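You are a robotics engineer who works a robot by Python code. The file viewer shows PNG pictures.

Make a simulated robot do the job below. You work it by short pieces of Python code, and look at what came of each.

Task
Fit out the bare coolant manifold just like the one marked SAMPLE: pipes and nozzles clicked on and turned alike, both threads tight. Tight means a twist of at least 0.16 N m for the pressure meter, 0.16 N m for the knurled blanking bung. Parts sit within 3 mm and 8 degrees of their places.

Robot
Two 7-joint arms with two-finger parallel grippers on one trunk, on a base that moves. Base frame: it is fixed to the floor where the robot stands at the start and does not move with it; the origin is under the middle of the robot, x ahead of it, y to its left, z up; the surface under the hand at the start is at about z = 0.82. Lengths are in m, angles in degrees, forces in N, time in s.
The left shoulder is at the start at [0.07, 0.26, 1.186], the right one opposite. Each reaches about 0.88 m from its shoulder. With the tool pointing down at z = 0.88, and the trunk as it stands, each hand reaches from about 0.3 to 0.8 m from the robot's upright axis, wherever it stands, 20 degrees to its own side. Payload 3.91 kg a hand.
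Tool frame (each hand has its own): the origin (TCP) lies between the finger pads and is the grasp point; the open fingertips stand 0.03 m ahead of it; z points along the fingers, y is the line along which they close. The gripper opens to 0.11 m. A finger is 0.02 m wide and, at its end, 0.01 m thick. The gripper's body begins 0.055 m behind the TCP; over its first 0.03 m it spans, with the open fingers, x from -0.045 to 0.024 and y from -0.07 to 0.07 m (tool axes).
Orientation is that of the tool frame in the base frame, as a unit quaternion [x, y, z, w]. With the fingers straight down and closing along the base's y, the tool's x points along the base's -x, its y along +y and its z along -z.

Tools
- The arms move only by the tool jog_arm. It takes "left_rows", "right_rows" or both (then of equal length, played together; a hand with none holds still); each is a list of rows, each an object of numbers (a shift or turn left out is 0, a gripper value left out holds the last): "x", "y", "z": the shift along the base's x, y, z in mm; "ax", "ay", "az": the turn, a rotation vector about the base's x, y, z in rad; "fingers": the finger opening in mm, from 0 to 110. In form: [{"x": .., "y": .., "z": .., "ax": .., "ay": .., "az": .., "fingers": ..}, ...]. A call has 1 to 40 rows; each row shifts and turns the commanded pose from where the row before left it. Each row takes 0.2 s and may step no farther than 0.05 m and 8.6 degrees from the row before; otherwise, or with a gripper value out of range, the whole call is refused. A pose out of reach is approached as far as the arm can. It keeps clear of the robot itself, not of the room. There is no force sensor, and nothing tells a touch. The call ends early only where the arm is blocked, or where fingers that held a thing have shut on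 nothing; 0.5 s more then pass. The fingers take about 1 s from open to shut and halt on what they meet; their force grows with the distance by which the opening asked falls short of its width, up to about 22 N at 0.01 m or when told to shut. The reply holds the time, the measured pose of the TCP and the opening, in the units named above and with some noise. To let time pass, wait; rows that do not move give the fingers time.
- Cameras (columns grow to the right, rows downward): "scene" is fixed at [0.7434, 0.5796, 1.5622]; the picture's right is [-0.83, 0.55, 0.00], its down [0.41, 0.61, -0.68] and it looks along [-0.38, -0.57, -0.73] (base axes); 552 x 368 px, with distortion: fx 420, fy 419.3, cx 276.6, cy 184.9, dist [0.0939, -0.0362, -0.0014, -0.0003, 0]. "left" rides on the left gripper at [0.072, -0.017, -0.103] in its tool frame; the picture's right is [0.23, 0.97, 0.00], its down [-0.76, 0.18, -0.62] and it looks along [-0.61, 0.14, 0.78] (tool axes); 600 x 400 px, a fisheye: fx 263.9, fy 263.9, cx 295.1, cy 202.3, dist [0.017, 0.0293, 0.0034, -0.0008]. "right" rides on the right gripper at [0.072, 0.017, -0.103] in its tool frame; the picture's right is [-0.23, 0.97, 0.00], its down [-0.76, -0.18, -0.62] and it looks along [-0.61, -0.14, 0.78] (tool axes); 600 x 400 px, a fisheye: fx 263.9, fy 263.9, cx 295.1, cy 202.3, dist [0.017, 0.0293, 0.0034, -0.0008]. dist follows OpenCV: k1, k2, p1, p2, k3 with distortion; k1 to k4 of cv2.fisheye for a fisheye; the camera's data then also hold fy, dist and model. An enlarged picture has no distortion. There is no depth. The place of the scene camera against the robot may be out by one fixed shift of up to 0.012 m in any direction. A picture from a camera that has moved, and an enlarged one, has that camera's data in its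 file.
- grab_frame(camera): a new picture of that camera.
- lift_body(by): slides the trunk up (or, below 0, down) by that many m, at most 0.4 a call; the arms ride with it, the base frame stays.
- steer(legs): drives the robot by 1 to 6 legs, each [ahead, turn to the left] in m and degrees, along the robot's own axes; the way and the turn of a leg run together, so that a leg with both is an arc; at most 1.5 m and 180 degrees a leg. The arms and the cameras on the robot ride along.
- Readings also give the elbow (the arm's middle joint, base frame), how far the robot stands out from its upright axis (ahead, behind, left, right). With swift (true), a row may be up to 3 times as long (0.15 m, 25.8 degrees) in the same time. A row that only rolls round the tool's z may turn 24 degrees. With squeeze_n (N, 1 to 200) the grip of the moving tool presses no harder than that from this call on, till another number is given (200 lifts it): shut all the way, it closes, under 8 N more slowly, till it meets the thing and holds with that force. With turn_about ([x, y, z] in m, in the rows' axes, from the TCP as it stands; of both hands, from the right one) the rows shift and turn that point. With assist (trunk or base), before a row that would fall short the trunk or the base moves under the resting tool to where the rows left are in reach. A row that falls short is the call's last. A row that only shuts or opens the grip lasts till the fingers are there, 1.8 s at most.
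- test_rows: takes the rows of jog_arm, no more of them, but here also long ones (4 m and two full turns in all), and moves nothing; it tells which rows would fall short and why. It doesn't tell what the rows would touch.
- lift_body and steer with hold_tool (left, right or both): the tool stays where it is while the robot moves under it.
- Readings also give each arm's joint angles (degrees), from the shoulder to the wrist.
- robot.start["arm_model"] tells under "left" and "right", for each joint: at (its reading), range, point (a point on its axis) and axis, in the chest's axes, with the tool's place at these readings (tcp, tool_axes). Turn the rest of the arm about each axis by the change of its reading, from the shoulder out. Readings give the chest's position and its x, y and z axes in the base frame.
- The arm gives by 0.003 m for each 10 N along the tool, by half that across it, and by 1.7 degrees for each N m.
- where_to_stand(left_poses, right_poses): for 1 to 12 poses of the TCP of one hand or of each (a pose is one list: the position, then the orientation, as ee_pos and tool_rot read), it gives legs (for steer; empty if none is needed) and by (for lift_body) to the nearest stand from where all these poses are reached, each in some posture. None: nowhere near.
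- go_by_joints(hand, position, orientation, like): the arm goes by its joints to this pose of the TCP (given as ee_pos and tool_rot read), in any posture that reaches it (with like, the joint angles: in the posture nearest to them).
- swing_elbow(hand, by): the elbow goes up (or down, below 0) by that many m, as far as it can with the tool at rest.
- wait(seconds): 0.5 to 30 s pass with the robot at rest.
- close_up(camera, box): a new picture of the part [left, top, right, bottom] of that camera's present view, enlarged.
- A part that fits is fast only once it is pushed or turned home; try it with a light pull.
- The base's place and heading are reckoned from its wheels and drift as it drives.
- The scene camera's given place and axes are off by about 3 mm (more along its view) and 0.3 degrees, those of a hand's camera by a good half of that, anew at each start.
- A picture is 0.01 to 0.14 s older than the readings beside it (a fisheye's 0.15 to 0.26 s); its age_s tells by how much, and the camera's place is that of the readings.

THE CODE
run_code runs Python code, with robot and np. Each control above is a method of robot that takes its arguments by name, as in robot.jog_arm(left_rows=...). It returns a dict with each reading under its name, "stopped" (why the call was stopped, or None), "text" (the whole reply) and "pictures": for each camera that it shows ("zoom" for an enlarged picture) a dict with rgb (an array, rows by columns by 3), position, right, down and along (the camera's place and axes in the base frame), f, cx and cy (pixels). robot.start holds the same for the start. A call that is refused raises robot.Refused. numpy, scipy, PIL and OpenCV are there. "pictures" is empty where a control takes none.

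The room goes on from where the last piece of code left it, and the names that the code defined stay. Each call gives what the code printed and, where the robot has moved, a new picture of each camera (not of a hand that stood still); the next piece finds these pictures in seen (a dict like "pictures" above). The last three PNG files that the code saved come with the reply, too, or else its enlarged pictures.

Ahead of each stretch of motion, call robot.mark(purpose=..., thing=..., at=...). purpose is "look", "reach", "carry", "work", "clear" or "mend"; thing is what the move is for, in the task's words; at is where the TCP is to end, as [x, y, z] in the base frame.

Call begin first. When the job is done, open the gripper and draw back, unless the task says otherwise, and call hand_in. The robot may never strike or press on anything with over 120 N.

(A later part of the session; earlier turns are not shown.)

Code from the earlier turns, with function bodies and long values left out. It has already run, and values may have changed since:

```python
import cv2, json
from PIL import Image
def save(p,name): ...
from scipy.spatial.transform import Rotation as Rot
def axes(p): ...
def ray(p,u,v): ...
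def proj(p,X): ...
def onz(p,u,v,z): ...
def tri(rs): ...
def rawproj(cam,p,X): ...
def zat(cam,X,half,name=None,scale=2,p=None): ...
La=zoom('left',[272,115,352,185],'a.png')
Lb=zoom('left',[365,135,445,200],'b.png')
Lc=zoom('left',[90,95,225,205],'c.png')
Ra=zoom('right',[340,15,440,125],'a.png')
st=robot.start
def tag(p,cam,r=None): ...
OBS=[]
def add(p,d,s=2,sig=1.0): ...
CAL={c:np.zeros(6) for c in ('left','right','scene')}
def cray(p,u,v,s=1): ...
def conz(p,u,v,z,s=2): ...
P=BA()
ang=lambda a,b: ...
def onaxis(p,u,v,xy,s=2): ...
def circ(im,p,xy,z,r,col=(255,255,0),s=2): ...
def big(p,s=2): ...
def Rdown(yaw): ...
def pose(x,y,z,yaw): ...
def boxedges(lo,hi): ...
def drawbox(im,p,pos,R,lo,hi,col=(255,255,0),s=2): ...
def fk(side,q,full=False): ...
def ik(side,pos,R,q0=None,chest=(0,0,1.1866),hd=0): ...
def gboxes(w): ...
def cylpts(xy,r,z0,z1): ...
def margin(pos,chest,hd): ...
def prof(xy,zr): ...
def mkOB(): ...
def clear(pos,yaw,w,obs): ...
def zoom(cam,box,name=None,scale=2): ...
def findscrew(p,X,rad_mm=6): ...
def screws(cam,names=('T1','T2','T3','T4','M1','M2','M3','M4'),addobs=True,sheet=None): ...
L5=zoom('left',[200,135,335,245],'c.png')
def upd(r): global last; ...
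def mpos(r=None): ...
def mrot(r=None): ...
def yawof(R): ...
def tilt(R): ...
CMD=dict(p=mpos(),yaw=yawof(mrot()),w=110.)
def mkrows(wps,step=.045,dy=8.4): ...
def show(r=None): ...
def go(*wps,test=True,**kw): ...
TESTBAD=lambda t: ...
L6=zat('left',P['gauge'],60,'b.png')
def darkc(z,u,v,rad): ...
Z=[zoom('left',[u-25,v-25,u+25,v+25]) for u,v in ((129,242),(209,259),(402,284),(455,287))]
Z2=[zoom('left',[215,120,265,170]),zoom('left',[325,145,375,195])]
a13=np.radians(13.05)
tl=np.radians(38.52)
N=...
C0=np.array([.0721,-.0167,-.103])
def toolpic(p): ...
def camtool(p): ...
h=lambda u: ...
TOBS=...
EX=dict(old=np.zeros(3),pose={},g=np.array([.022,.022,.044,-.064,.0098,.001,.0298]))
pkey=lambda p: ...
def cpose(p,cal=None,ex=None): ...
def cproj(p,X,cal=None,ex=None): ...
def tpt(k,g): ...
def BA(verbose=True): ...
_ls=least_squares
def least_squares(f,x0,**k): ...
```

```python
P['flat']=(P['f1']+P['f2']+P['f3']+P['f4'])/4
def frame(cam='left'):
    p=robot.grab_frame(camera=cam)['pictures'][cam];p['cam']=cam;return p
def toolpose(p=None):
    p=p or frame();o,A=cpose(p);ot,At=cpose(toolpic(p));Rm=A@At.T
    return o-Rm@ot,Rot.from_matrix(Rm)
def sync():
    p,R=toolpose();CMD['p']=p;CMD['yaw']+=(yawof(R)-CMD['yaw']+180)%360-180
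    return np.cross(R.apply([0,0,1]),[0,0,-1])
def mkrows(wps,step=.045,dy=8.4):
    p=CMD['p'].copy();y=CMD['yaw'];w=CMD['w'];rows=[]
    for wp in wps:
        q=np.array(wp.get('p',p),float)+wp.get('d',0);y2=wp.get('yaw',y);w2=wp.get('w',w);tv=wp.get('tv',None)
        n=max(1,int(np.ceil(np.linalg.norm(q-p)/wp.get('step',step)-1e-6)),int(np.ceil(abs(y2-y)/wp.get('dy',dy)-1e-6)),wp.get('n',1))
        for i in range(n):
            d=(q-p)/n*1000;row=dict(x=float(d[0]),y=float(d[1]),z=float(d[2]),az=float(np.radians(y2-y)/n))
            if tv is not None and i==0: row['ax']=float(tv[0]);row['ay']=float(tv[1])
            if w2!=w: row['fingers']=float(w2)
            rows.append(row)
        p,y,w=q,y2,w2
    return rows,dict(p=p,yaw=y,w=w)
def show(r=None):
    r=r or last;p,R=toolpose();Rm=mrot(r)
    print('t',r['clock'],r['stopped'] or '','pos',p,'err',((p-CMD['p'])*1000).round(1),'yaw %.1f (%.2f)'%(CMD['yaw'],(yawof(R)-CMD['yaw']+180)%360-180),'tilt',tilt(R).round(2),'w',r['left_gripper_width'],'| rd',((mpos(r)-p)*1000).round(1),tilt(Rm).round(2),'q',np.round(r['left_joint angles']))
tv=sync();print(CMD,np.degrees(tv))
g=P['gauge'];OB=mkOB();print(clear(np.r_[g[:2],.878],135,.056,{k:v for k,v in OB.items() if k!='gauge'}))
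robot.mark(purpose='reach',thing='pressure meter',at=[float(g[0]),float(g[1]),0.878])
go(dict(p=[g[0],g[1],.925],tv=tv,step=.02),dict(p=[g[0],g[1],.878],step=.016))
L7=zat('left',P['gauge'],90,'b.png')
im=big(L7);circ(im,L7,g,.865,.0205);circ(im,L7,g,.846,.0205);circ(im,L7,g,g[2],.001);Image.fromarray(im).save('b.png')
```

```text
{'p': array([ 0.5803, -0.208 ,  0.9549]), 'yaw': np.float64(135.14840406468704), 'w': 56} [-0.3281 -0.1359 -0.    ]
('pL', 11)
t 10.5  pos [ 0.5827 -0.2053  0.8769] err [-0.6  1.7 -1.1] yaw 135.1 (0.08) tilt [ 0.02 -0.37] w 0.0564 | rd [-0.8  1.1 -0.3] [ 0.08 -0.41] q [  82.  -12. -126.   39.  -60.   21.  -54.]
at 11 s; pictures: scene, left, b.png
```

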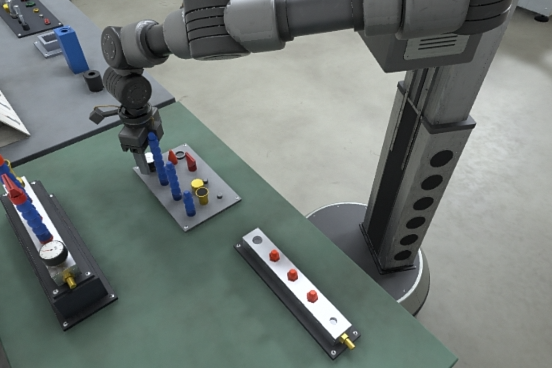

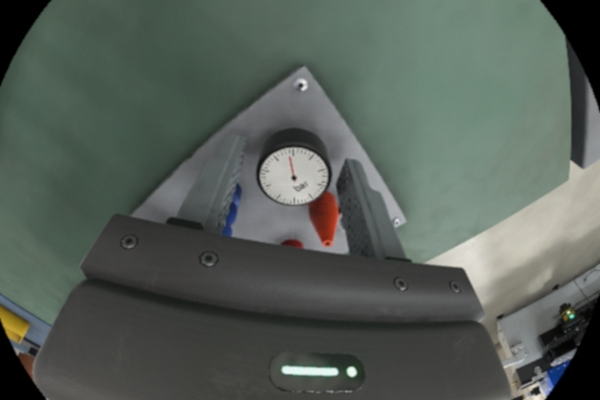

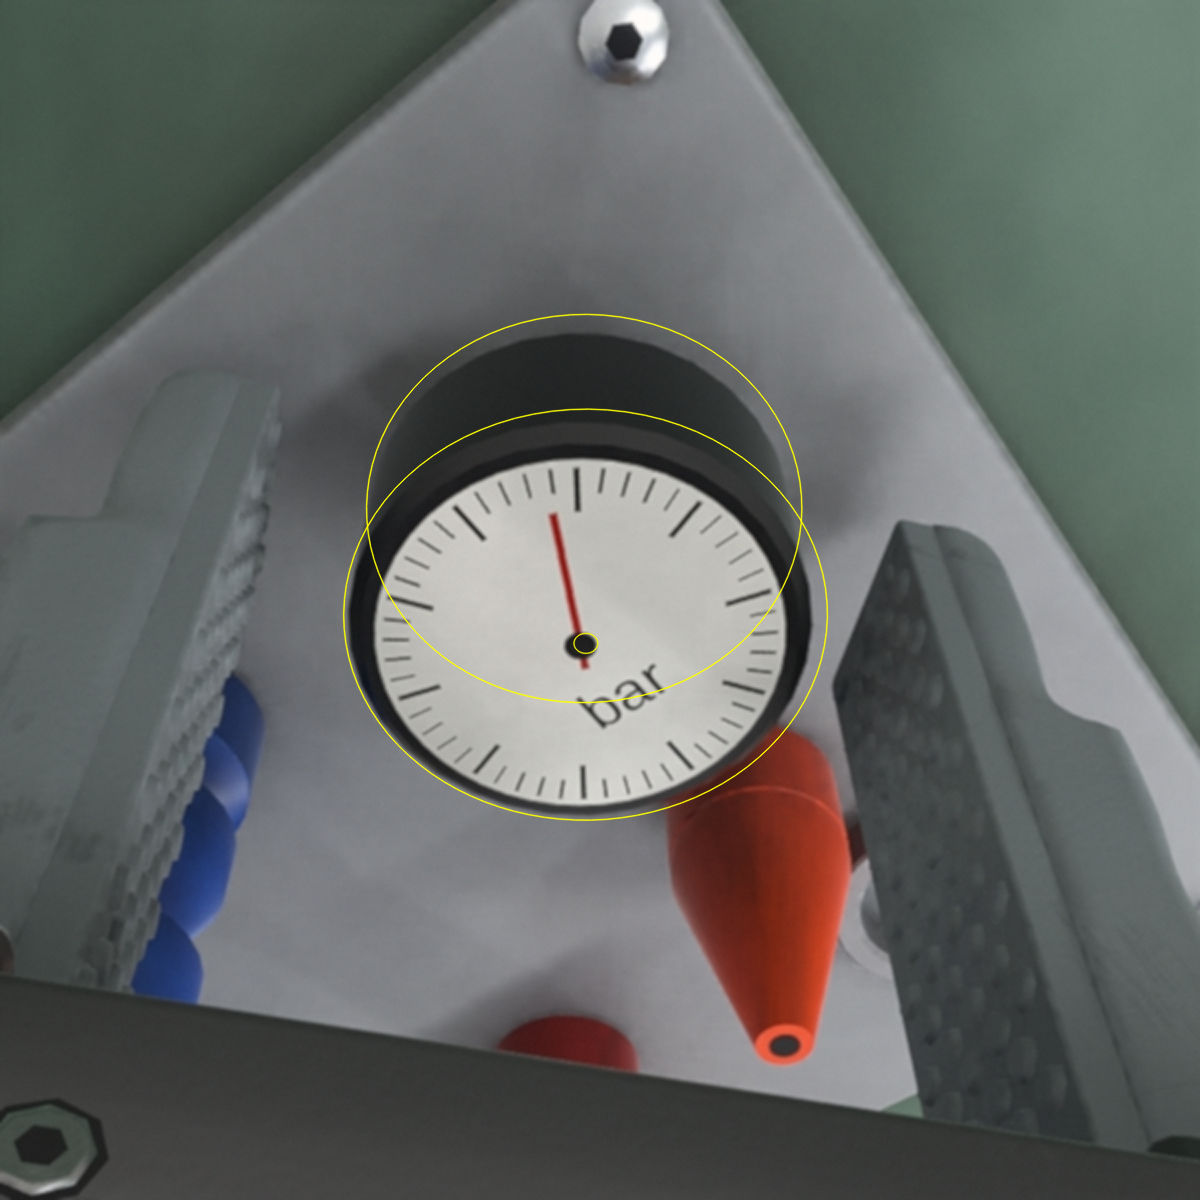

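```python
show()
add(L7,dict(gauge=(581,645),cone=(785,1046),T4=(623,41)))
screws('left',names=('T1',))
BA()
p,R=toolpose();print(p,tilt(R),'gauge',P['gauge'],'in tool',R.inv().apply(P['gauge']-p)*1000)
```

```text
t 10.5  pos [ 0.5827 -0.2053  0.8769] err [-0.6  1.7 -1.1] yaw 135.1 (0.08) tilt [ 0.02 -0.37] w 0.0564 | rd [-0.8  1.1 -0.3] [ 0.08 -0.41] q [  82.  -12. -126.   39.  -60.   21.  -54.]
  left T1 miss mm [ 0.5  1.  -0.6]
rms 0.46 2.4
{'left': array([ 0.0007, -0.0014, -0.0004, -0.001 ,  0.0029, -0.0003]), 'right': array([-0.0025,  0.001 ,  0.0026, -0.0005, -0.0008, -0.0003]), 'scene': array([ 0.0012, -0.0024,  0.0008,  0.0018,  0.0021, -0.0027])} [0.0006 0.0001 0.0004] [ 0.0233  0.0252  0.0459 -0.0646  0.0097  0.0006  0.0292]
left [0.3003 0.0851 1.2326] [ 0.3 -0.1  0.   0.   0.3  0.3]
left [ 0.3111 -0.0344  1.2324] [-0.1 -0.   0.   0.1 -0.2  0.6]
left [ 0.6436 -0.2479  1.0576] [-0.4  0.2  0.9 -0.4 -0.1 -0.9]
left [ 0.6456 -0.2436  0.9802] [ 0.3 -0.1 -1.2 -0.1  0.4  0.6]
right [ 0.4619 -0.3013  1.1768] [-0.2  0.1  0.2 -0.1 -0.1 -0. ]
[ 0.5832 -0.206   0.8778] [-0.0019 -0.4004] gauge [ 0.5832 -0.2068  0.8661] in tool [ 0.5011  0.4913 11.7362]
at 11 s; pictures: 081_zoom.png
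```

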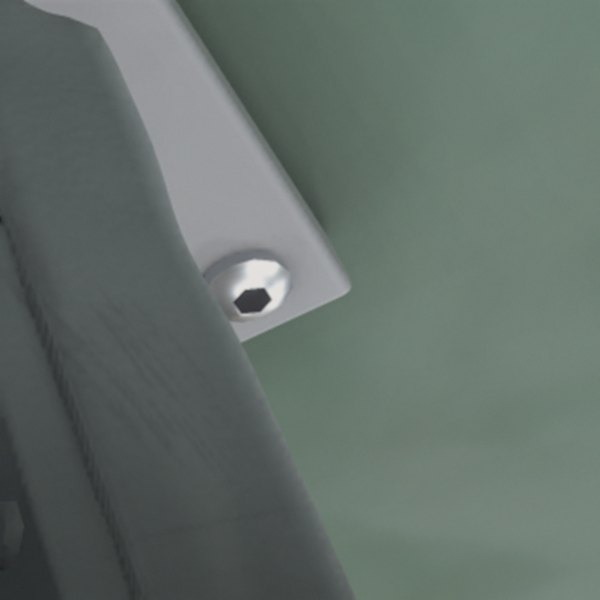

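```python
sync()
go(dict(d=[0,-.0005,0],tv=np.radians([.3,0]),w=46),dict(w=0),squeeze_n=14)
L8=zat('left',P['gauge'],90,'b.png')
p,R=toolpose()
```

```text
t 11.8  pos [ 0.5817 -0.2068  0.878 ] err [-1.4 -0.3  0.2] yaw 135.2 (0.04) tilt [ 0.17 -0.04] w 0.0391 | rd [-0.   0.7 -0.1] [0.26 0.02] q [  82.  -12. -127.   38.  -60.   21.  -54.]
at 12 s; pictures: scene, left, b.png
```

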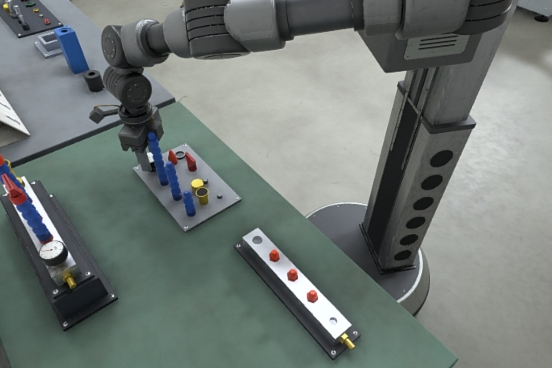

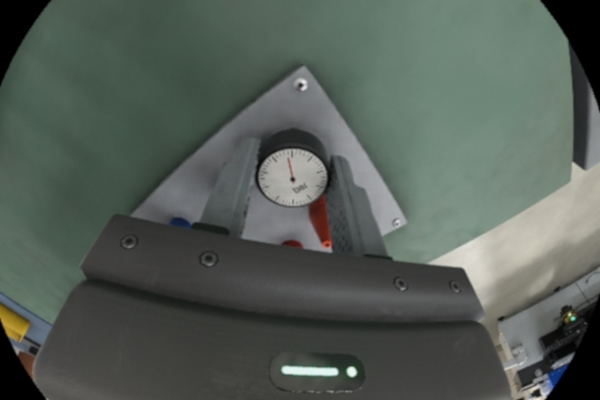

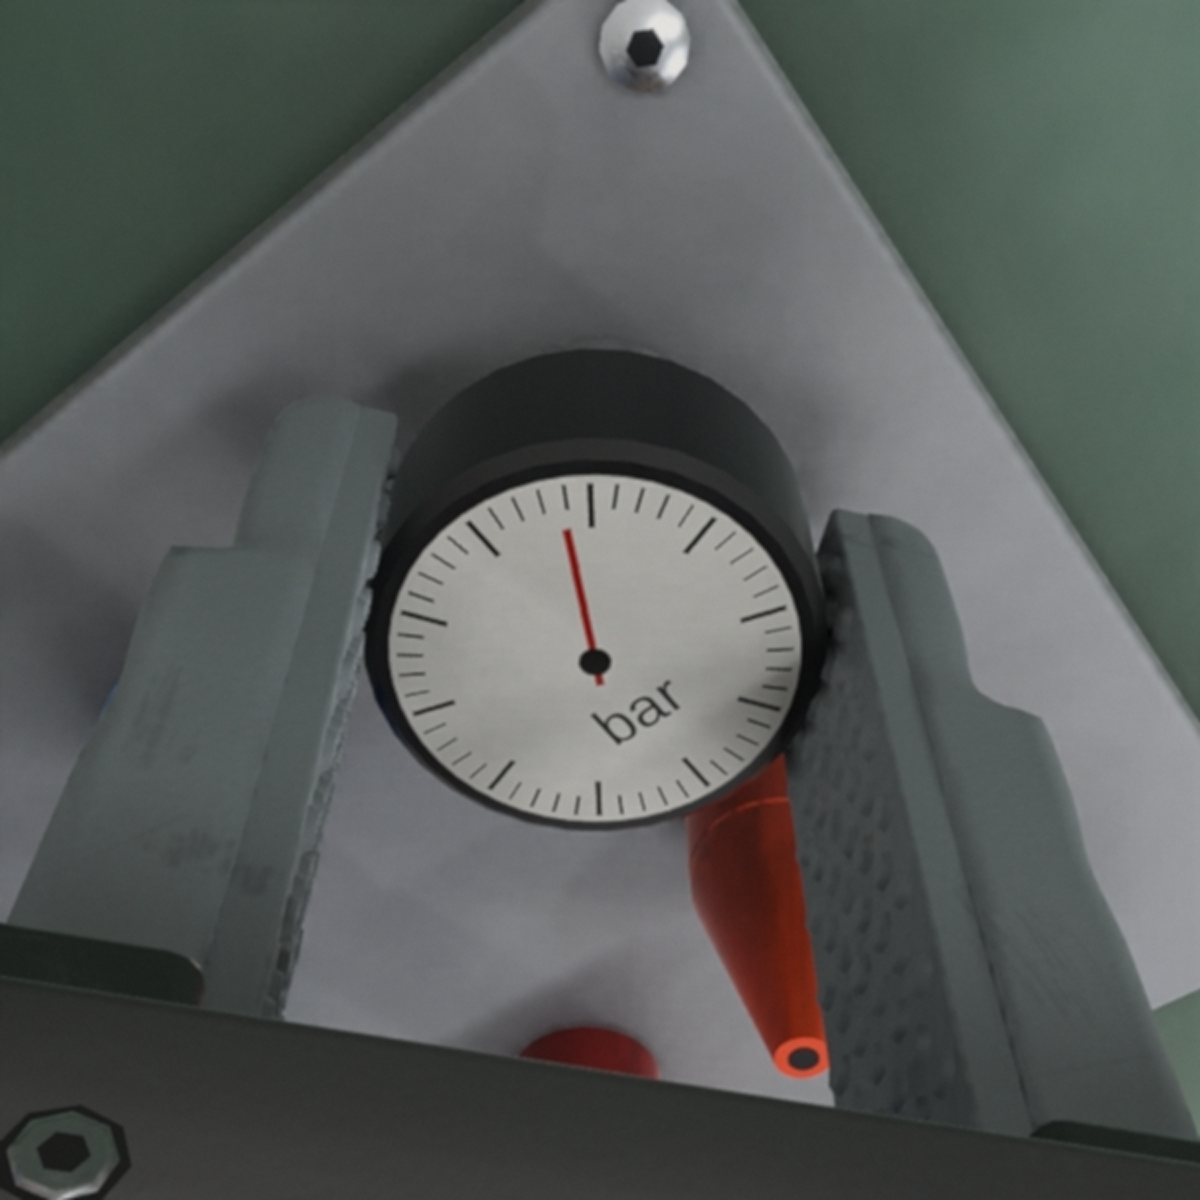

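```python
hG=P['hG']
wps=[dict(d=[0,0,.02],step=.01),dict(d=[0,0,.07],step=.035),dict(p=[.51,-.19,1.0],yaw=150,step=.035),dict(p=[.478,.33,.975],yaw=328),dict(p=[hG[0],hG[1],.95],yaw=345,step=.02),dict(p=[hG[0],hG[1],.922],step=.01)]
t=robot.test_rows(left_rows=mkrows(wps)[0]);print(len(mkrows(wps)[0]),t['text'])
robot.mark(purpose='carry',thing='pressure meter',at=[float(hG[0]),float(hG[1]),0.91])
go(*wps)
screws('left',names=('M1','M2','M3','M4'),sheet='a.png')
L9=zat('left',hG+[0,0,.02],110,'b.png')
S9=zat('scene',hG+[0,0,.03],32,'c.png')
```

```text
35 every row is in reach
t 19.4  pos [0.4696 0.3596 0.9231] err [-2.8  2.3  1.1] yaw 345.0 (0.02) tilt [0.02 0.23] w 0.0391 | rd [-0.5 -0.  -1.3] [-0.1   0.13] q [  93.   85. -122.  121.  -64.  -14.  130.]
  left M1 miss mm [-0.2 -1.2  1.5]
  left M3 miss mm [ 0.6 -0.6  0.1]
  left M4 miss mm [ 0.9 -0.7  0.4]
at 19 s; pictures: scene, left, a.png, b.png, c.png
```

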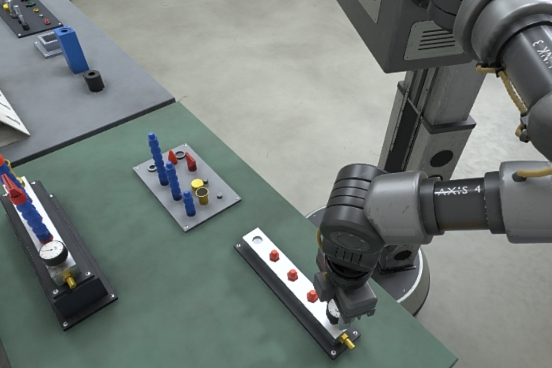

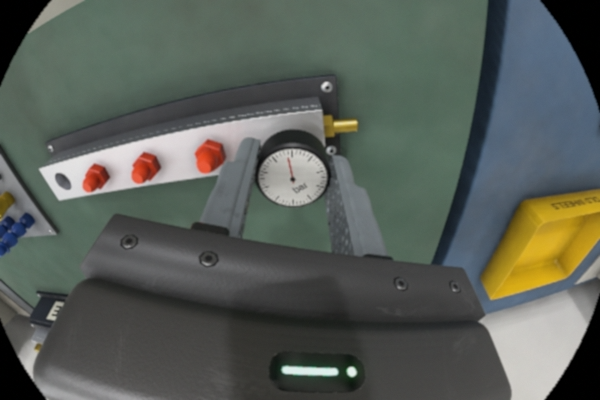

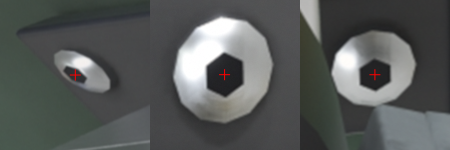

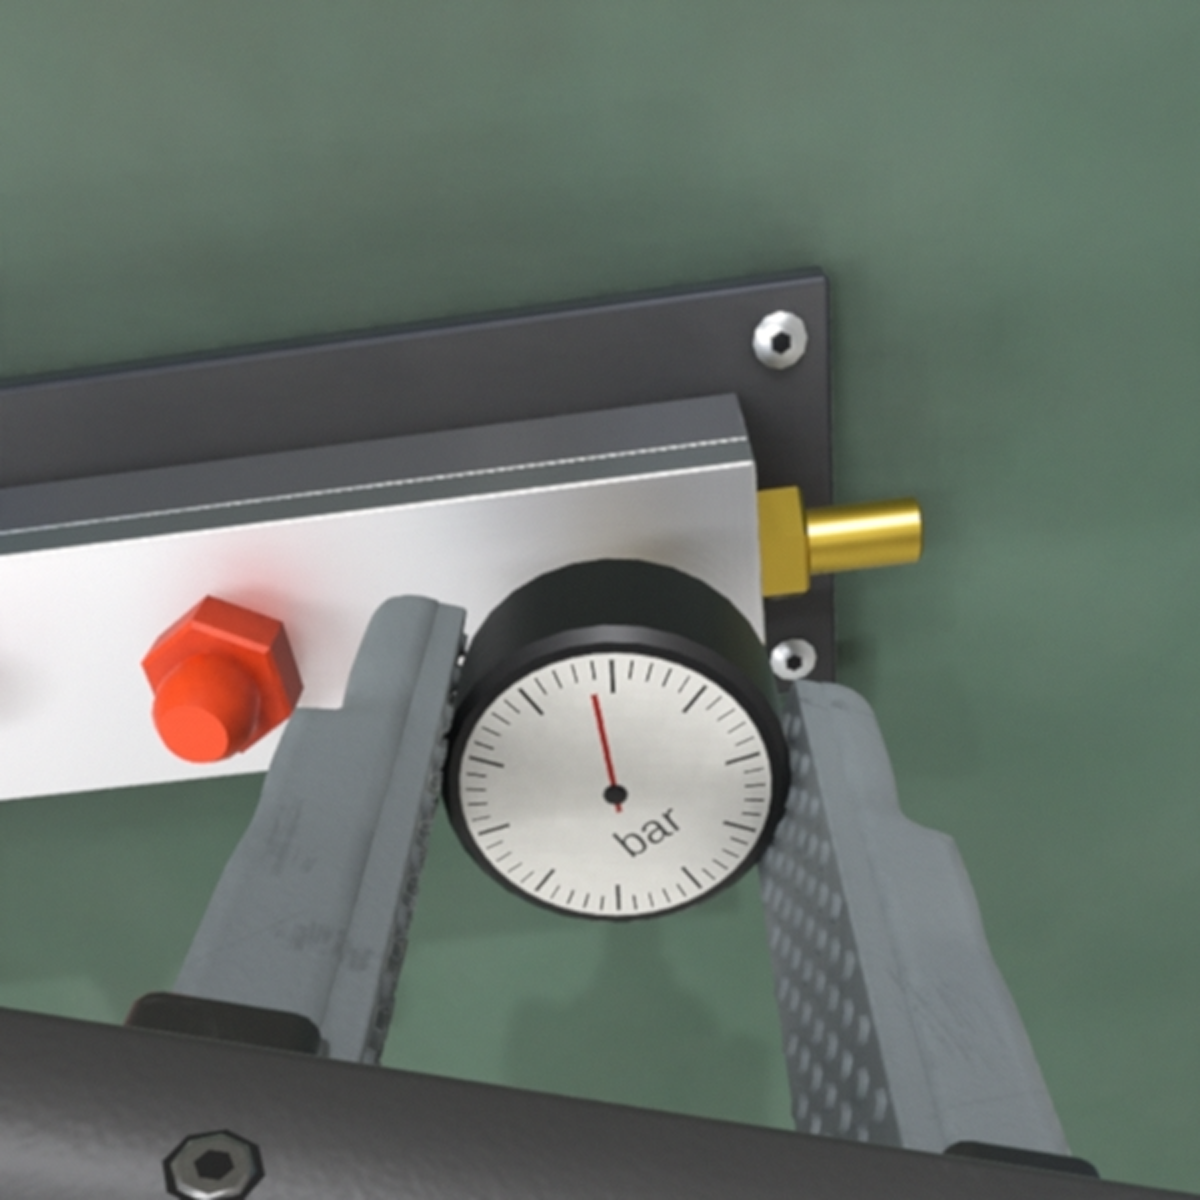

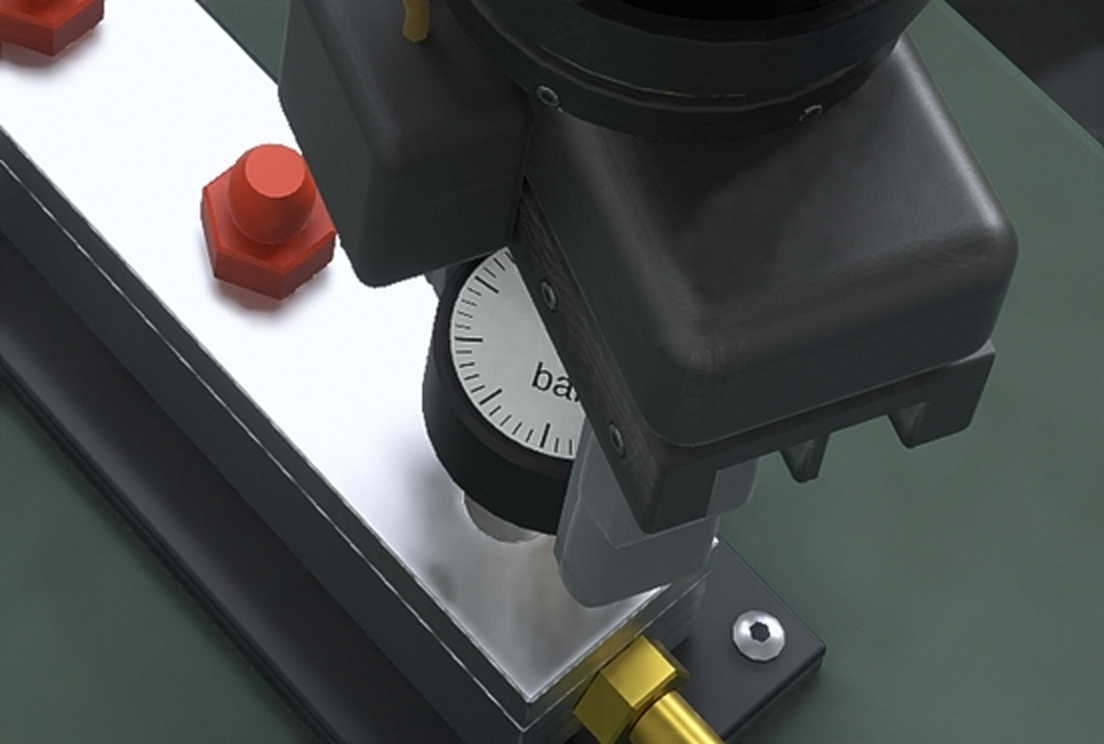

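```python
from scipy.ndimage import map_coordinates, gaussian_filter1d
def basis(n):
    n=np.array(n,float);n/=np.linalg.norm(n);a=np.array([1.,0,0]);a=a-n*(a@n);a/=np.linalg.norm(a);return a,np.cross(n,a),n
def edges(p,c,n,r,span=.0015,sign=-1,chan=None,angs=None,thr=3):
    a,b,n=basis(n);rgb=p['rgb'].astype(np.float32)
    g=rgb@np.array(chan if chan is not None else [.33,.33,.33],np.float32)
    rr=np.linspace(r-span,r+span,61);out=[]
    for t in np.radians(np.arange(0,360,5) if angs is None else angs):
        uv=cproj(p,c+rr[:,None]*(np.cos(t)*a+np.sin(t)*b))
        if uv.min()<1 or uv[:,0].max()>g.shape[1]-2 or uv[:,1].max()>g.shape[0]-2: continue
        v=map_coordinates(g,[uv[:,1],uv[:,0]],order=1);d=gaussian_filter1d(v,2,order=1);d=d*sign if sign else np.abs(d)
        j=d[2:-2].argmax()+2
        if d[j]*6<thr: continue
        o=0.5*(d[j-1]-d[j+1])/(d[j-1]-2*d[j]+d[j+1]-1e-9)
        out.append(uv[j]+np.clip(o,-1,1)*(uv[j+1]-uv[j-1])/2)
    return np.array(out)
def rays(p,E):
    o,A=cpose(p);D=np.c_[(E[:,0]-p['cx'])/p['f'],(E[:,1]-p['cy'])/p['f'],np.ones(len(E))]@A.T;return o,D
def fitcirc(p,c,n,r,free='xyr',it=2,**k):
    x=np.r_[c,np.array(n[:2])/n[2],r];idx=['xyzabr'.index(ch) for ch in free]
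    for i in range(it):
        E=edges(p,x[:3],[x[3],x[4],1],x[5],**k);o,D=rays(p,E)
        def f(y):
            z=x.copy();z[idx]=y;nn=np.array([z[3],z[4],1]);X=o+D*(((z[:3]-o)@nn)/(D@nn))[:,None]
            return (np.linalg.norm(X-z[:3],axis=1)-z[5])*1000
        s=_ls(f,x[idx],loss='cauchy',f_scale=.1,x_scale=1e-3);x[idx]=s.x;k['span']=min(k.get('span',.0015),.001)
    return x,round(float(np.median(np.abs(s.fun))),3),len(E)
add(L9,dict(cC=(755,461),n1=(195,733)))
Ln=zat('left',P['n2'],75,'a.png')
BA()
g=P['gauge']
for p in (L6,L7,Ra,L5): print(fitcirc(p,g-[0,0,.0004],[0,0,1],.0175,'xyr'),fitcirc(p,g-[0,0,.0004],[0,0,1],.0175,'xyabr'))
print(g)
```

```text
rms 0.48 3.0
{'left': array([ 0.0006, -0.0014, -0.0001, -0.0014,  0.0033, -0.0004]), 'right': array([-0.002 ,  0.0009,  0.0026, -0.0005, -0.0005, -0.0003]), 'scene': array([ 0.0006, -0.0032,  0.0016,  0.0014,  0.0023, -0.0024])} [ 0.0007 -0.0002  0.0001] [ 0.0232  0.0252  0.0459 -0.0644  0.0097  0.0005  0.0291]
left [0.3003 0.0851 1.2326] [ 0.2  0.  -0.1 -0.1  0.3  0.3]
left [ 0.3111 -0.0344  1.2324] [-0.3  0.1  0.   0.  -0.4  0.9]
left [0.3956 0.3617 1.0261] [ 0.1 -0.5  0.7  0.3  0.8 -0.1]
left [ 0.6436 -0.2479  1.0576] [-0.4  0.4  0.6 -0.5 -0.4 -0.8]
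left [ 0.6456 -0.2436  0.9802] [ 0.2  0.2 -1.5 -0.4  0.3  0.7]
right [ 0.4619 -0.3013  1.1768] [-0.2  0.1  0.2 -0.1 -0.1 -0. ]
(array([ 0.583 , -0.2066,  0.8662,  0.    ,  0.    ,  0.0176]), 0.012, 72) (array([ 0.583 , -0.2066,  0.8662, -0.0017,  0.0014,  0.0176]), 0.012, 72)
(array([ 0.5829, -0.2065,  0.8662,  0.    ,  0.    ,  0.0176]), 0.013, 72) (array([ 0.5829, -0.2065,  0.8662, -0.0022,  0.0012,  0.0176]), 0.016, 72)
(array([ 0.5834, -0.2067,  0.8662,  0.    ,  0.    ,  0.0177]), 0.033, 72) (array([ 0.5834, -0.2067,  0.8662, -0.0022, -0.0036,  0.0177]), 0.026, 72)
(array([ 0.5836, -0.207 ,  0.8662,  0.    ,  0.    ,  0.0178]), 0.069, 72) (array([ 0.5836, -0.207 ,  0.8662, -0.003 ,  0.0018,  0.0177]), 0.063, 72)
[ 0.5832 -0.2067  0.8666]
at 19 s; pictures: a.png
```

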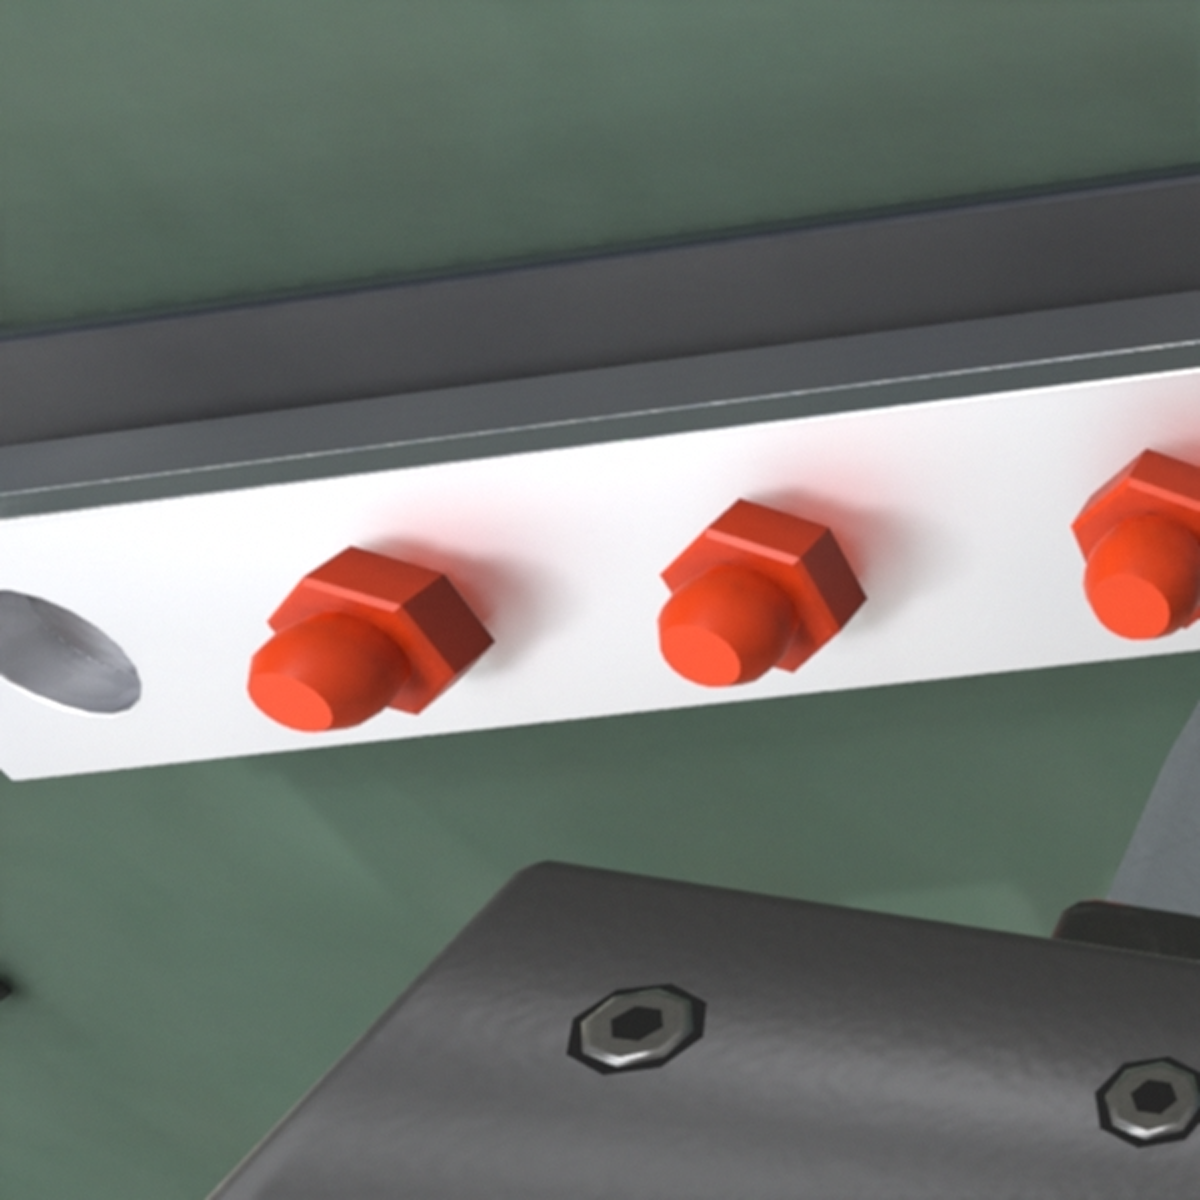

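```python
add(Ln,dict(n3=(291,701),n2=(700,654),n1=(1132,605),cB=(13,780)))
BA(False)
g=P['gauge'];RD=np.mean([fitcirc(p,g-[0,0,.0004],[0,0,1],.0175,'xyr')[0][5] for p in (L6,L7)]);print(RD)
def dial(pic=None):
    p,R=toolpose();c=p+R.apply(DT)
    pic=pic or zat('left',c,50)
    x,e,n=fitcirc(pic,c,[0,0,1],RD,'xy',span=.003);x,e,n=fitcirc(pic,x[:3],[0,0,1],RD,'xyzab',span=.001)
    a,b,nn=basis([x[3],x[4],1]);t=np.radians(np.arange(0,360,.1));rgb=pic['rgb'].astype(np.float32);red=rgb[...,0]-rgb[...,1];s=0
    for r_ in np.linspace(.006,.012,13):
        uv=cproj(pic,x[:3]+nn*.0003+r_*(np.cos(t)[:,None]*a+np.sin(t)[:,None]*b));s=s+map_coordinates(red,[uv[:,1],uv[:,0]],order=1)
    nd=gaussian_filter1d(s,15,mode='wrap').argmax()*.1
    print('dial',x[:3],'tilt',np.degrees(x[3:5]).round(2),'res',e,'in tool',(R.inv().apply(x[:3]-p)*1000).round(2),'needle %.1f rel %.1f'%(nd,(nd-yawof(R))%360),'stem-hole',((x[:3]-nn*.04-P['hG'])*1000).round(2))
    return x,pic
DT=np.array([0,0,.012])
x,pic=dial()
print('scene',fitcirc(S9,x[:3],[x[3],x[4],1],RD,'xy',angs=np.arange(-80,50,3)))
print(P['hG'],toolpose()[0])
```

```text
rms 0.48 3.0
0.01760263150687363
dial [0.4701 0.3598 0.9107] tilt [-0.24 -0.4 ] res 0.011 in tool [-0.48  0.11 11.5 ] needle 187.8 rel 202.7 stem-hole [-2.3   3.54 11.85]
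scene (array([ 0.4701,  0.3597,  0.9107, -0.0041, -0.0069,  0.0176]), 0.035, 44)
[0.4726 0.3565 0.8589] [0.4696 0.3598 0.9222]
at 19 s; pictures: 109_zoom.png
```

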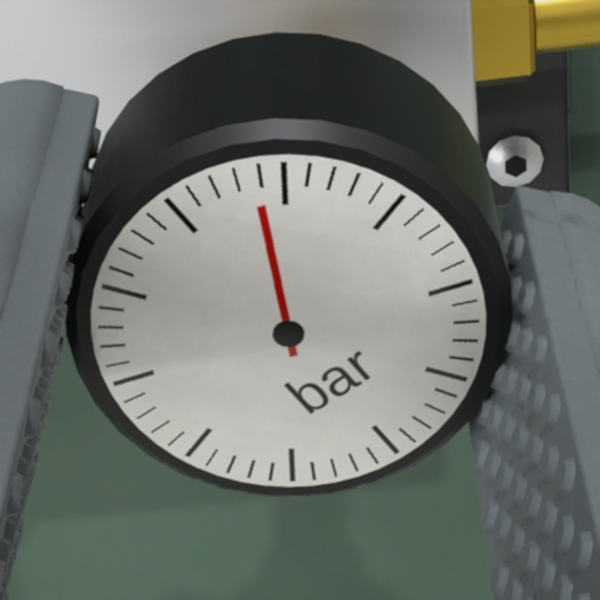

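```python
print([fitcirc(p_,P[k],[0,0,1],.0045,'xyr',chan=[0,.5,.5],span=.001) for p_,k in ((Ln,'n1'),(Ln,'n2'),(Ln,'n3'))])
LM=['M1','M2','M3','M4','n1','n2','n3','T1','T2','T3','T4']
def localize(names=None,maxd=.36,verbose=True):
    p0=frame();key=pkey(p0);ob=[]
    for k in (names or LM):
        u,v=rawproj('left',p0,P[k])
        if not(25<u<575 and 20<v<300) or np.hypot(u-295,v-202)>265 or np.linalg.norm(P[k]-p0['position'])>maxd: continue
        if 85<u<480 and v>215+(u-115)*.15: continue
        z=zat('left',P[k],28,p=p0)
        if k[0] in 'MT': f=findscrew(z,P[k],4)
        else:
            try:
                ch=[0,.5,.5] if k[0]=='n' else [.4,.4,.2]
                x,e,n=fitcirc(z,P[k],[0,0,1],.00455,'xy',chan=ch,span=.002,it=3);f=cproj(z,x[:3]) if e<.07 and n>45 else None
            except Exception: f=None
        if f is not None: ob.append((z,k,f[0],f[1],1.))
    def f(v):
        EX['pose'][key]=v
        return np.concatenate([(cproj(z,P[k])-[u,w])/1.5 for z,k,u,w,_ in ob]+[v/np.r_[[.0007]*3,[.001]*3]])
    while True:
        s=_ls(f,np.zeros(6),x_scale=1e-3);rr=np.linalg.norm(f(s.x)[:-6].reshape(-1,2),axis=1)
        if len(ob) and rr.max()>3.5: ob.pop(rr.argmax())
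        else: break
    if verbose: print(' loc',[o[1] for o in ob],rr.round(1),(s.x*1000).round(1))
    return ob
sync();DT=np.array([-.0005,0,.0115])
go(dict(d=[.0024,-.0034,-.006]),dict(d=[0,0,-.0035]))
localize();x,pic=dial()
S9=zat('scene',hG+[0,0,.03],32,'c.png');print('scene',fitcirc(S9,x[:3],[x[3],x[4],1],RD,'xy',angs=np.arange(-80,50,3)))
```

```text
[(array([0.4778, 0.3014, 0.8811, 0.    , 0.    , 0.0046]), 0.044, 35), (array([0.4829, 0.2464, 0.8811, 0.    , 0.    , 0.0046]), 0.027, 33), (array([0.488 , 0.1917, 0.8811, 0.    , 0.    , 0.0045]), 0.041, 29)]
t 20.0  pos [0.4724 0.3537 0.9127] err [ 0.4 -2.7 -0. ] yaw 345.1 (0.01) tilt [-0.08  0.2 ] w 0.0391 | rd [ 0.9  1.9 -0.3] [-0.23  0.03] q [  92.   83. -123.  120.  -62.  -15.  130.]
 loc ['M1', 'M3', 'M4'] [0.8 0.3 0.6] [ 1.2  0.9 -1.7 -0.2 -0.4  0.8]
dial [0.4727 0.3549 0.9029] tilt [-0.16 -0.33] res 0.011 in tool [-0.56  0.09 11.67] needle 187.8 rel 202.8 stem-hole [ 0.25 -1.45  4.03]
scene (array([ 0.4736,  0.3552,  0.9029, -0.0028, -0.0058,  0.0176]), 0.034, 44)
at 20 s; pictures: scene, left, c.png
```

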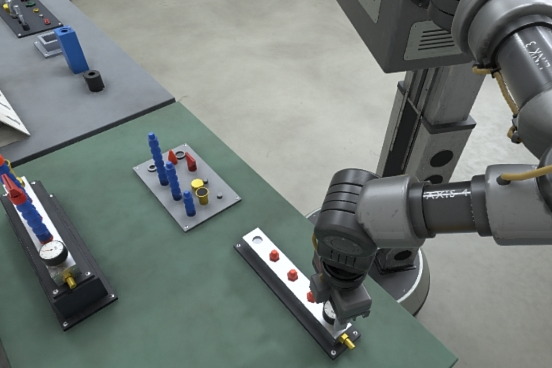

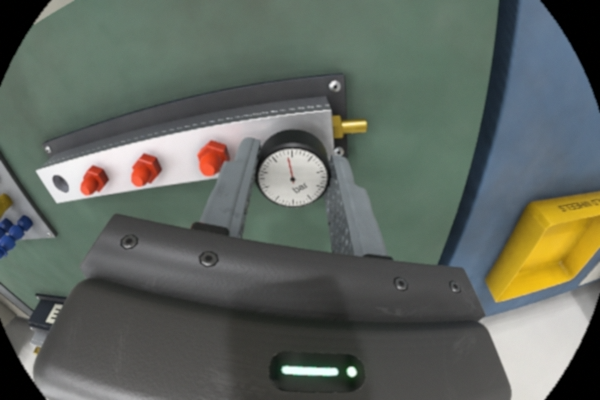

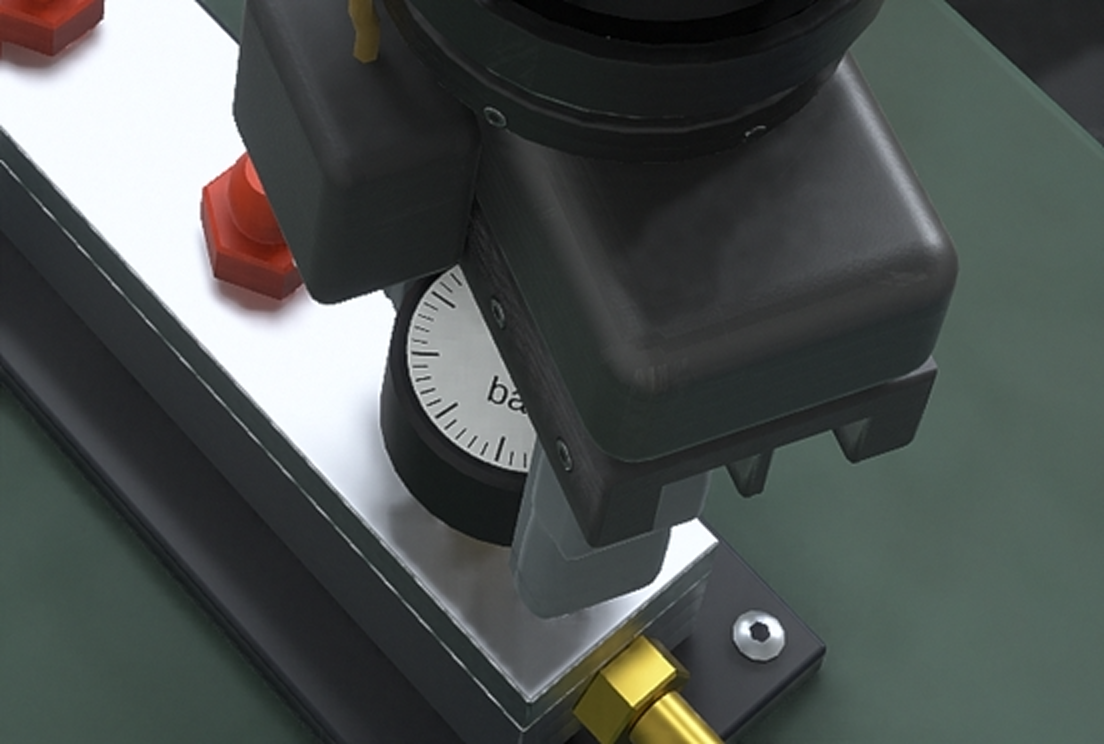

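```python
def settle(s=.5):
    upd(robot.wait(seconds=s));show()
settle()
_e=edges
def edges(p,c,n,r,span=.0015,sign=-1,chan=None,angs=None,thr=1.5): return _e(p,c,n,r,span,sign,chan,angs,thr)
localize();x,pic=dial()
S9=zat('scene',hG+[0,0,.03],32);print('scene',fitcirc(S9,x[:3],[x[3],x[4],1],RD,'xy',angs=np.arange(-80,50,3)))
z=zat('left',P['n1'],28);print(fitcirc(z,P['n1'],[0,0,1],.00455,'xy',chan=[0,.5,.5],span=.002,it=3),P['n1'])
```

```text
t 20.5  pos [0.4722 0.354  0.9126] err [ 0.2 -2.3 -0.2] yaw 345.1 (0.00) tilt [-0.02  0.16] w 0.0391 | rd [ 1.   1.9 -0.3] [-0.11  0.02] q [  92.   83. -123.  120.  -62.  -15.  130.]
 loc ['M1', 'M3', 'M4', 'n1'] [0.6 0.4 1.1 1.2] [ 0.8  0.1 -0.1 -0.5 -0.6  0.7]
dial [0.4728 0.3547 0.9012] tilt [-0.24 -0.29] res 0.012 in tool [-0.48  0.1  11.5 ] needle 187.8 rel 202.8 stem-hole [ 0.45 -1.61  2.34]
scene (array([ 0.4729,  0.3551,  0.9012, -0.0042, -0.0051,  0.0176]), 0.027, 44)
(array([0.4777, 0.3016, 0.8811, 0.    , 0.    , 0.0046]), 0.03, 52) [0.4776 0.3017 0.8811]
at 21 s; pictures: scene, 141_zoom.png, 143_zoom.png, 145_zoom.png
```

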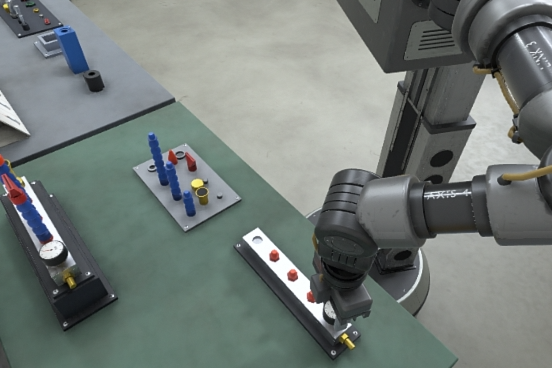

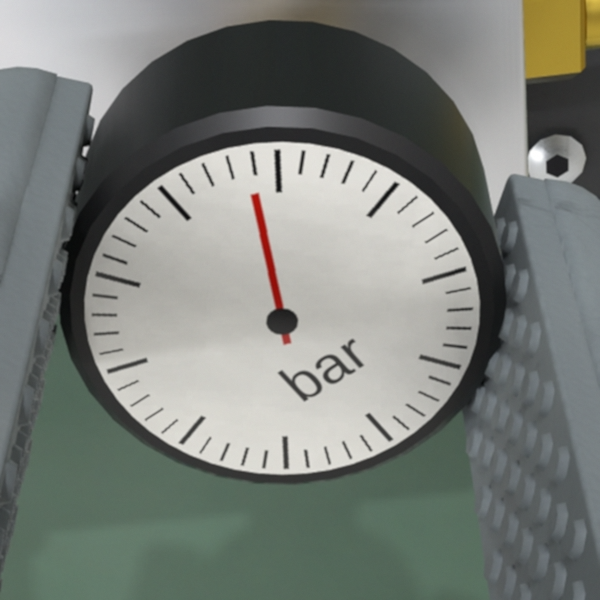

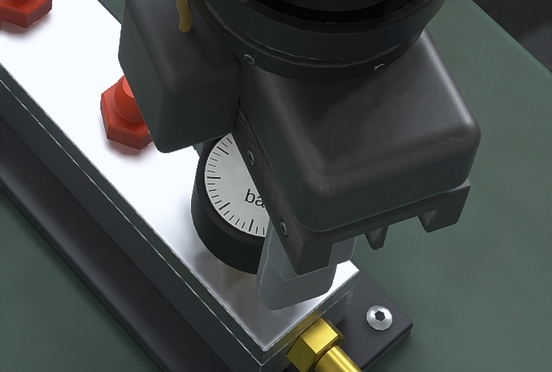

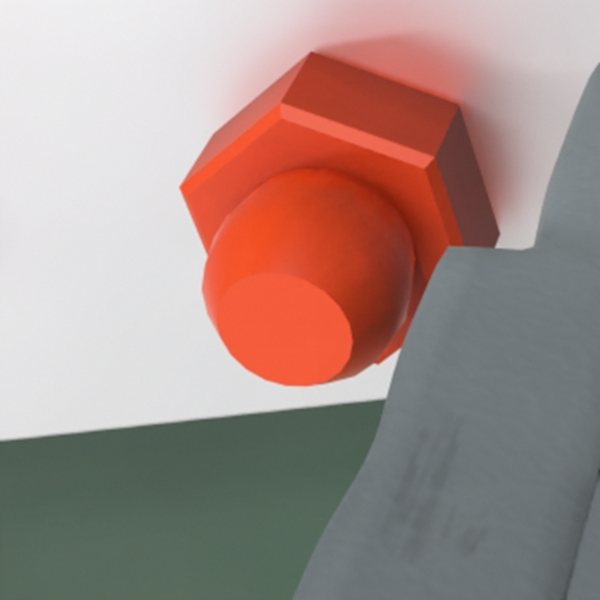

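```python
sync()
go(dict(d=[-.0004,.0013,-.001]),dict(d=[0,0,-.0045],n=3),dict(n=1))
localize();show();x,pic=dial()
S9=zat('scene',hG+[0,0,.03],32,'a.png',scale=1);print('scene',fitcirc(S9,x[:3],[x[3],x[4],1],RD,'xy',angs=np.arange(-80,50,3)))
```

```text
t 21.8  pos [0.4717 0.3559 0.9075] err [-0.2 -0.1  0.3] yaw 345.0 (0.04) tilt [0.02 0.21] w 0.0391 | rd [1.3 0.6 0.5] [-0.1   0.13] q [  91.   83. -123.  119.  -61.  -15.  129.]
 loc ['M1', 'M3', 'n1', 'n2'] [0.5 0.8 0.8 0.6] [ 0.5 -0.1  0.5 -0.4  0.   0.5]
t 21.8  pos [0.472  0.3564 0.9071] err [ 0.1  0.4 -0.1] yaw 345.0 (0.02) tilt [0.05 0.23] w 0.0391 | rd [1.  0.1 0.9] [-0.1   0.13] q [  91.   83. -123.  119.  -61.  -15.  129.]
dial [0.4727 0.3565 0.8952] tilt [-0.12 -0.05] res 0.011 in tool [-0.65  0.18 11.9 ] needle 187.9 rel 202.9 stem-hole [ 0.25 -0.02 -3.67]
scene (array([ 0.4725,  0.3566,  0.8952, -0.0022, -0.0008,  0.0176]), 0.032, 44)
at 22 s; pictures: scene, left, a.png
```

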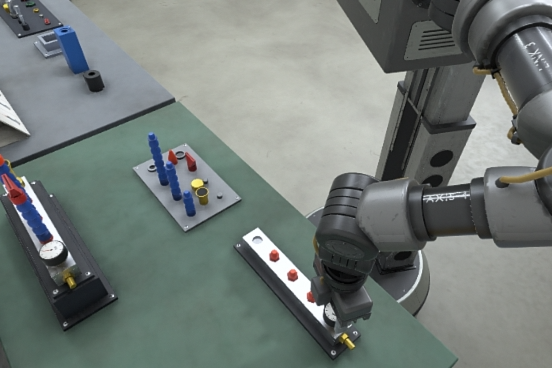

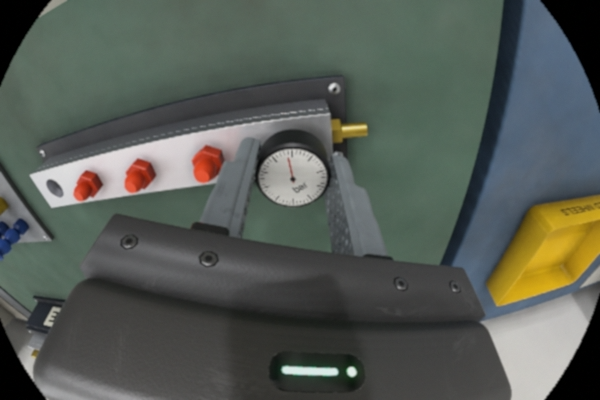

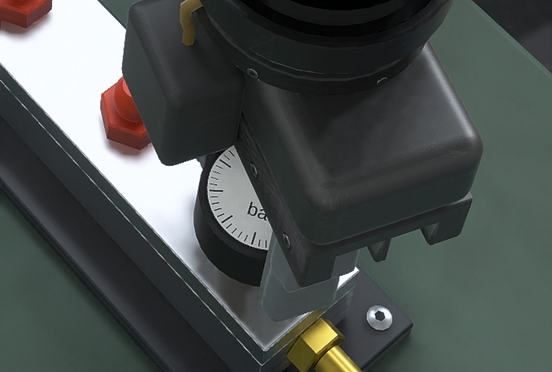

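```python
sync();p,R=toolpose()
robot.mark(purpose='work',thing='pressure meter',at=[float(hG[0]),float(hG[1]),0.903])
ab=R.apply([-.0006,.00015,0]);ab[2]=0
go(dict(d=[0,0,-.001]),dict(d=[0,0,-.0008],yaw=CMD['yaw']-126),dict(n=1),turn_about=[float(v) for v in ab])
localize();show();x,pic=dial();Image.fromarray(pic['rgb']).save('a.png')
```

```text
t 25.5  pos [0.4731 0.3567 0.9073] err [1.1 0.2 2. ] yaw 219.0 (-0.27) tilt [0.15 0.08] w 0.0391 | rd [ 0.6 -0.5 -1.1] [0.22 0.08] q [  85.   84. -117.  119.  -62.  -16.    3.]
 loc ['M3', 'M4'] [2.2 2.1] [-0.4 -0.2  0.2 -0.   0.5 -0.9]
t 25.5  pos [0.4729 0.3569 0.907 ] err [0.8 0.5 1.7] yaw 219.0 (-0.21) tilt [0.14 0.09] w 0.0391 | rd [ 0.8 -0.7 -0.8] [0.22 0.08] q [  85.   84. -117.  119.  -62.  -16.    3.]
dial [0.4724 0.3564 0.895 ] tilt [ 0.04 -0.07] res 0.009 in tool [-0.74  0.12 12.06] needle 61.7 rel 202.9 stem-hole [-0.21 -0.14 -3.9 ]
at 25 s; pictures: scene, left, a.png
```

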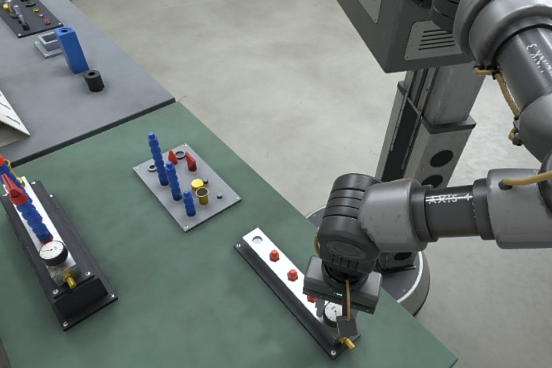

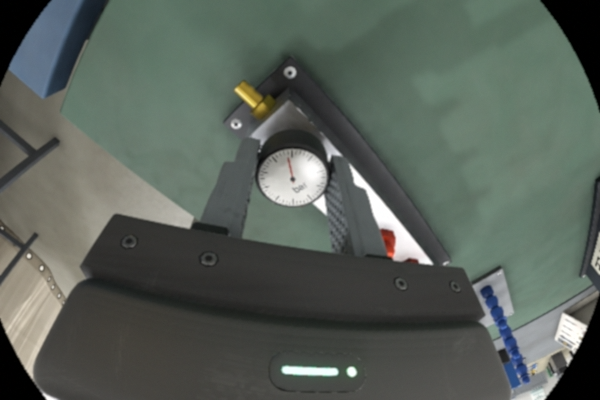

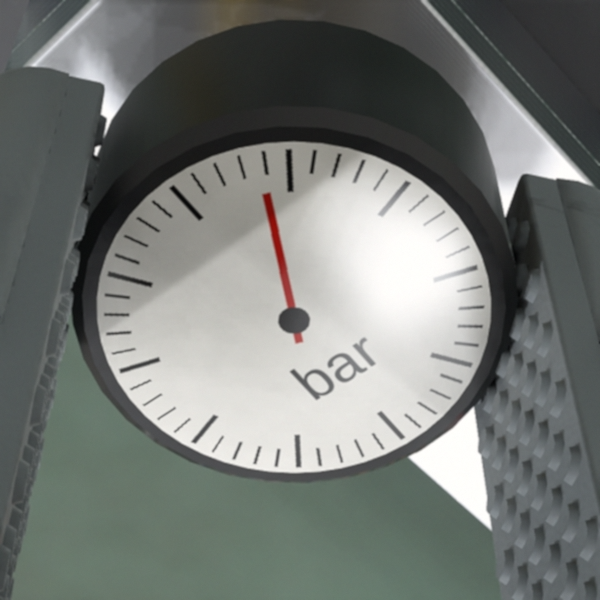

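```python
p,R=toolpose();ab=R.apply([-.0006,.00015,0]);ab[2]=0
go(dict(d=[0,0,-.0003],yaw=CMD['yaw']-165),dict(n=1),turn_about=[float(v) for v in ab])
ob=localize();show();x,pic=dial();Image.fromarray(pic['rgb']).save('a.png')
S9=zat('scene',hG+[0,0,.03],32,'b.png',scale=1)
```

```text
t 29.8  pos [0.4733 0.3554 0.907 ] err [ 1.3 -1.1  1.9] yaw 54.0 (0.08) tilt [-0.13  0.1 ] w 0.0391 | rd [ 0.6  0.9 -1.3] [-0.21  0.15] q [  88.   83. -121.  119.  -61.  -15. -162.]
 loc ['M3'] [0.5] [ 1.4 -1.4 -0.5  0.6  0.6 -0. ]
t 29.8  pos [0.4714 0.3545 0.9064] err [-0.7 -1.9  1.4] yaw 54.0 (0.10) tilt [-0.17  0.08] w 0.0391 | rd [ 2.5  1.8 -0.7] [-0.21  0.15] q [  88.   83. -121.  119.  -61.  -15. -162.]
dial [0.4716 0.3552 0.8945] tilt [ 0.12 -0.01] res 0.011 in tool [-0.71  0.16 11.95] needle 257.1 rel 203.0 stem-hole [-1.01 -1.31 -4.38]
at 30 s; pictures: scene, left, a.png, b.png
```

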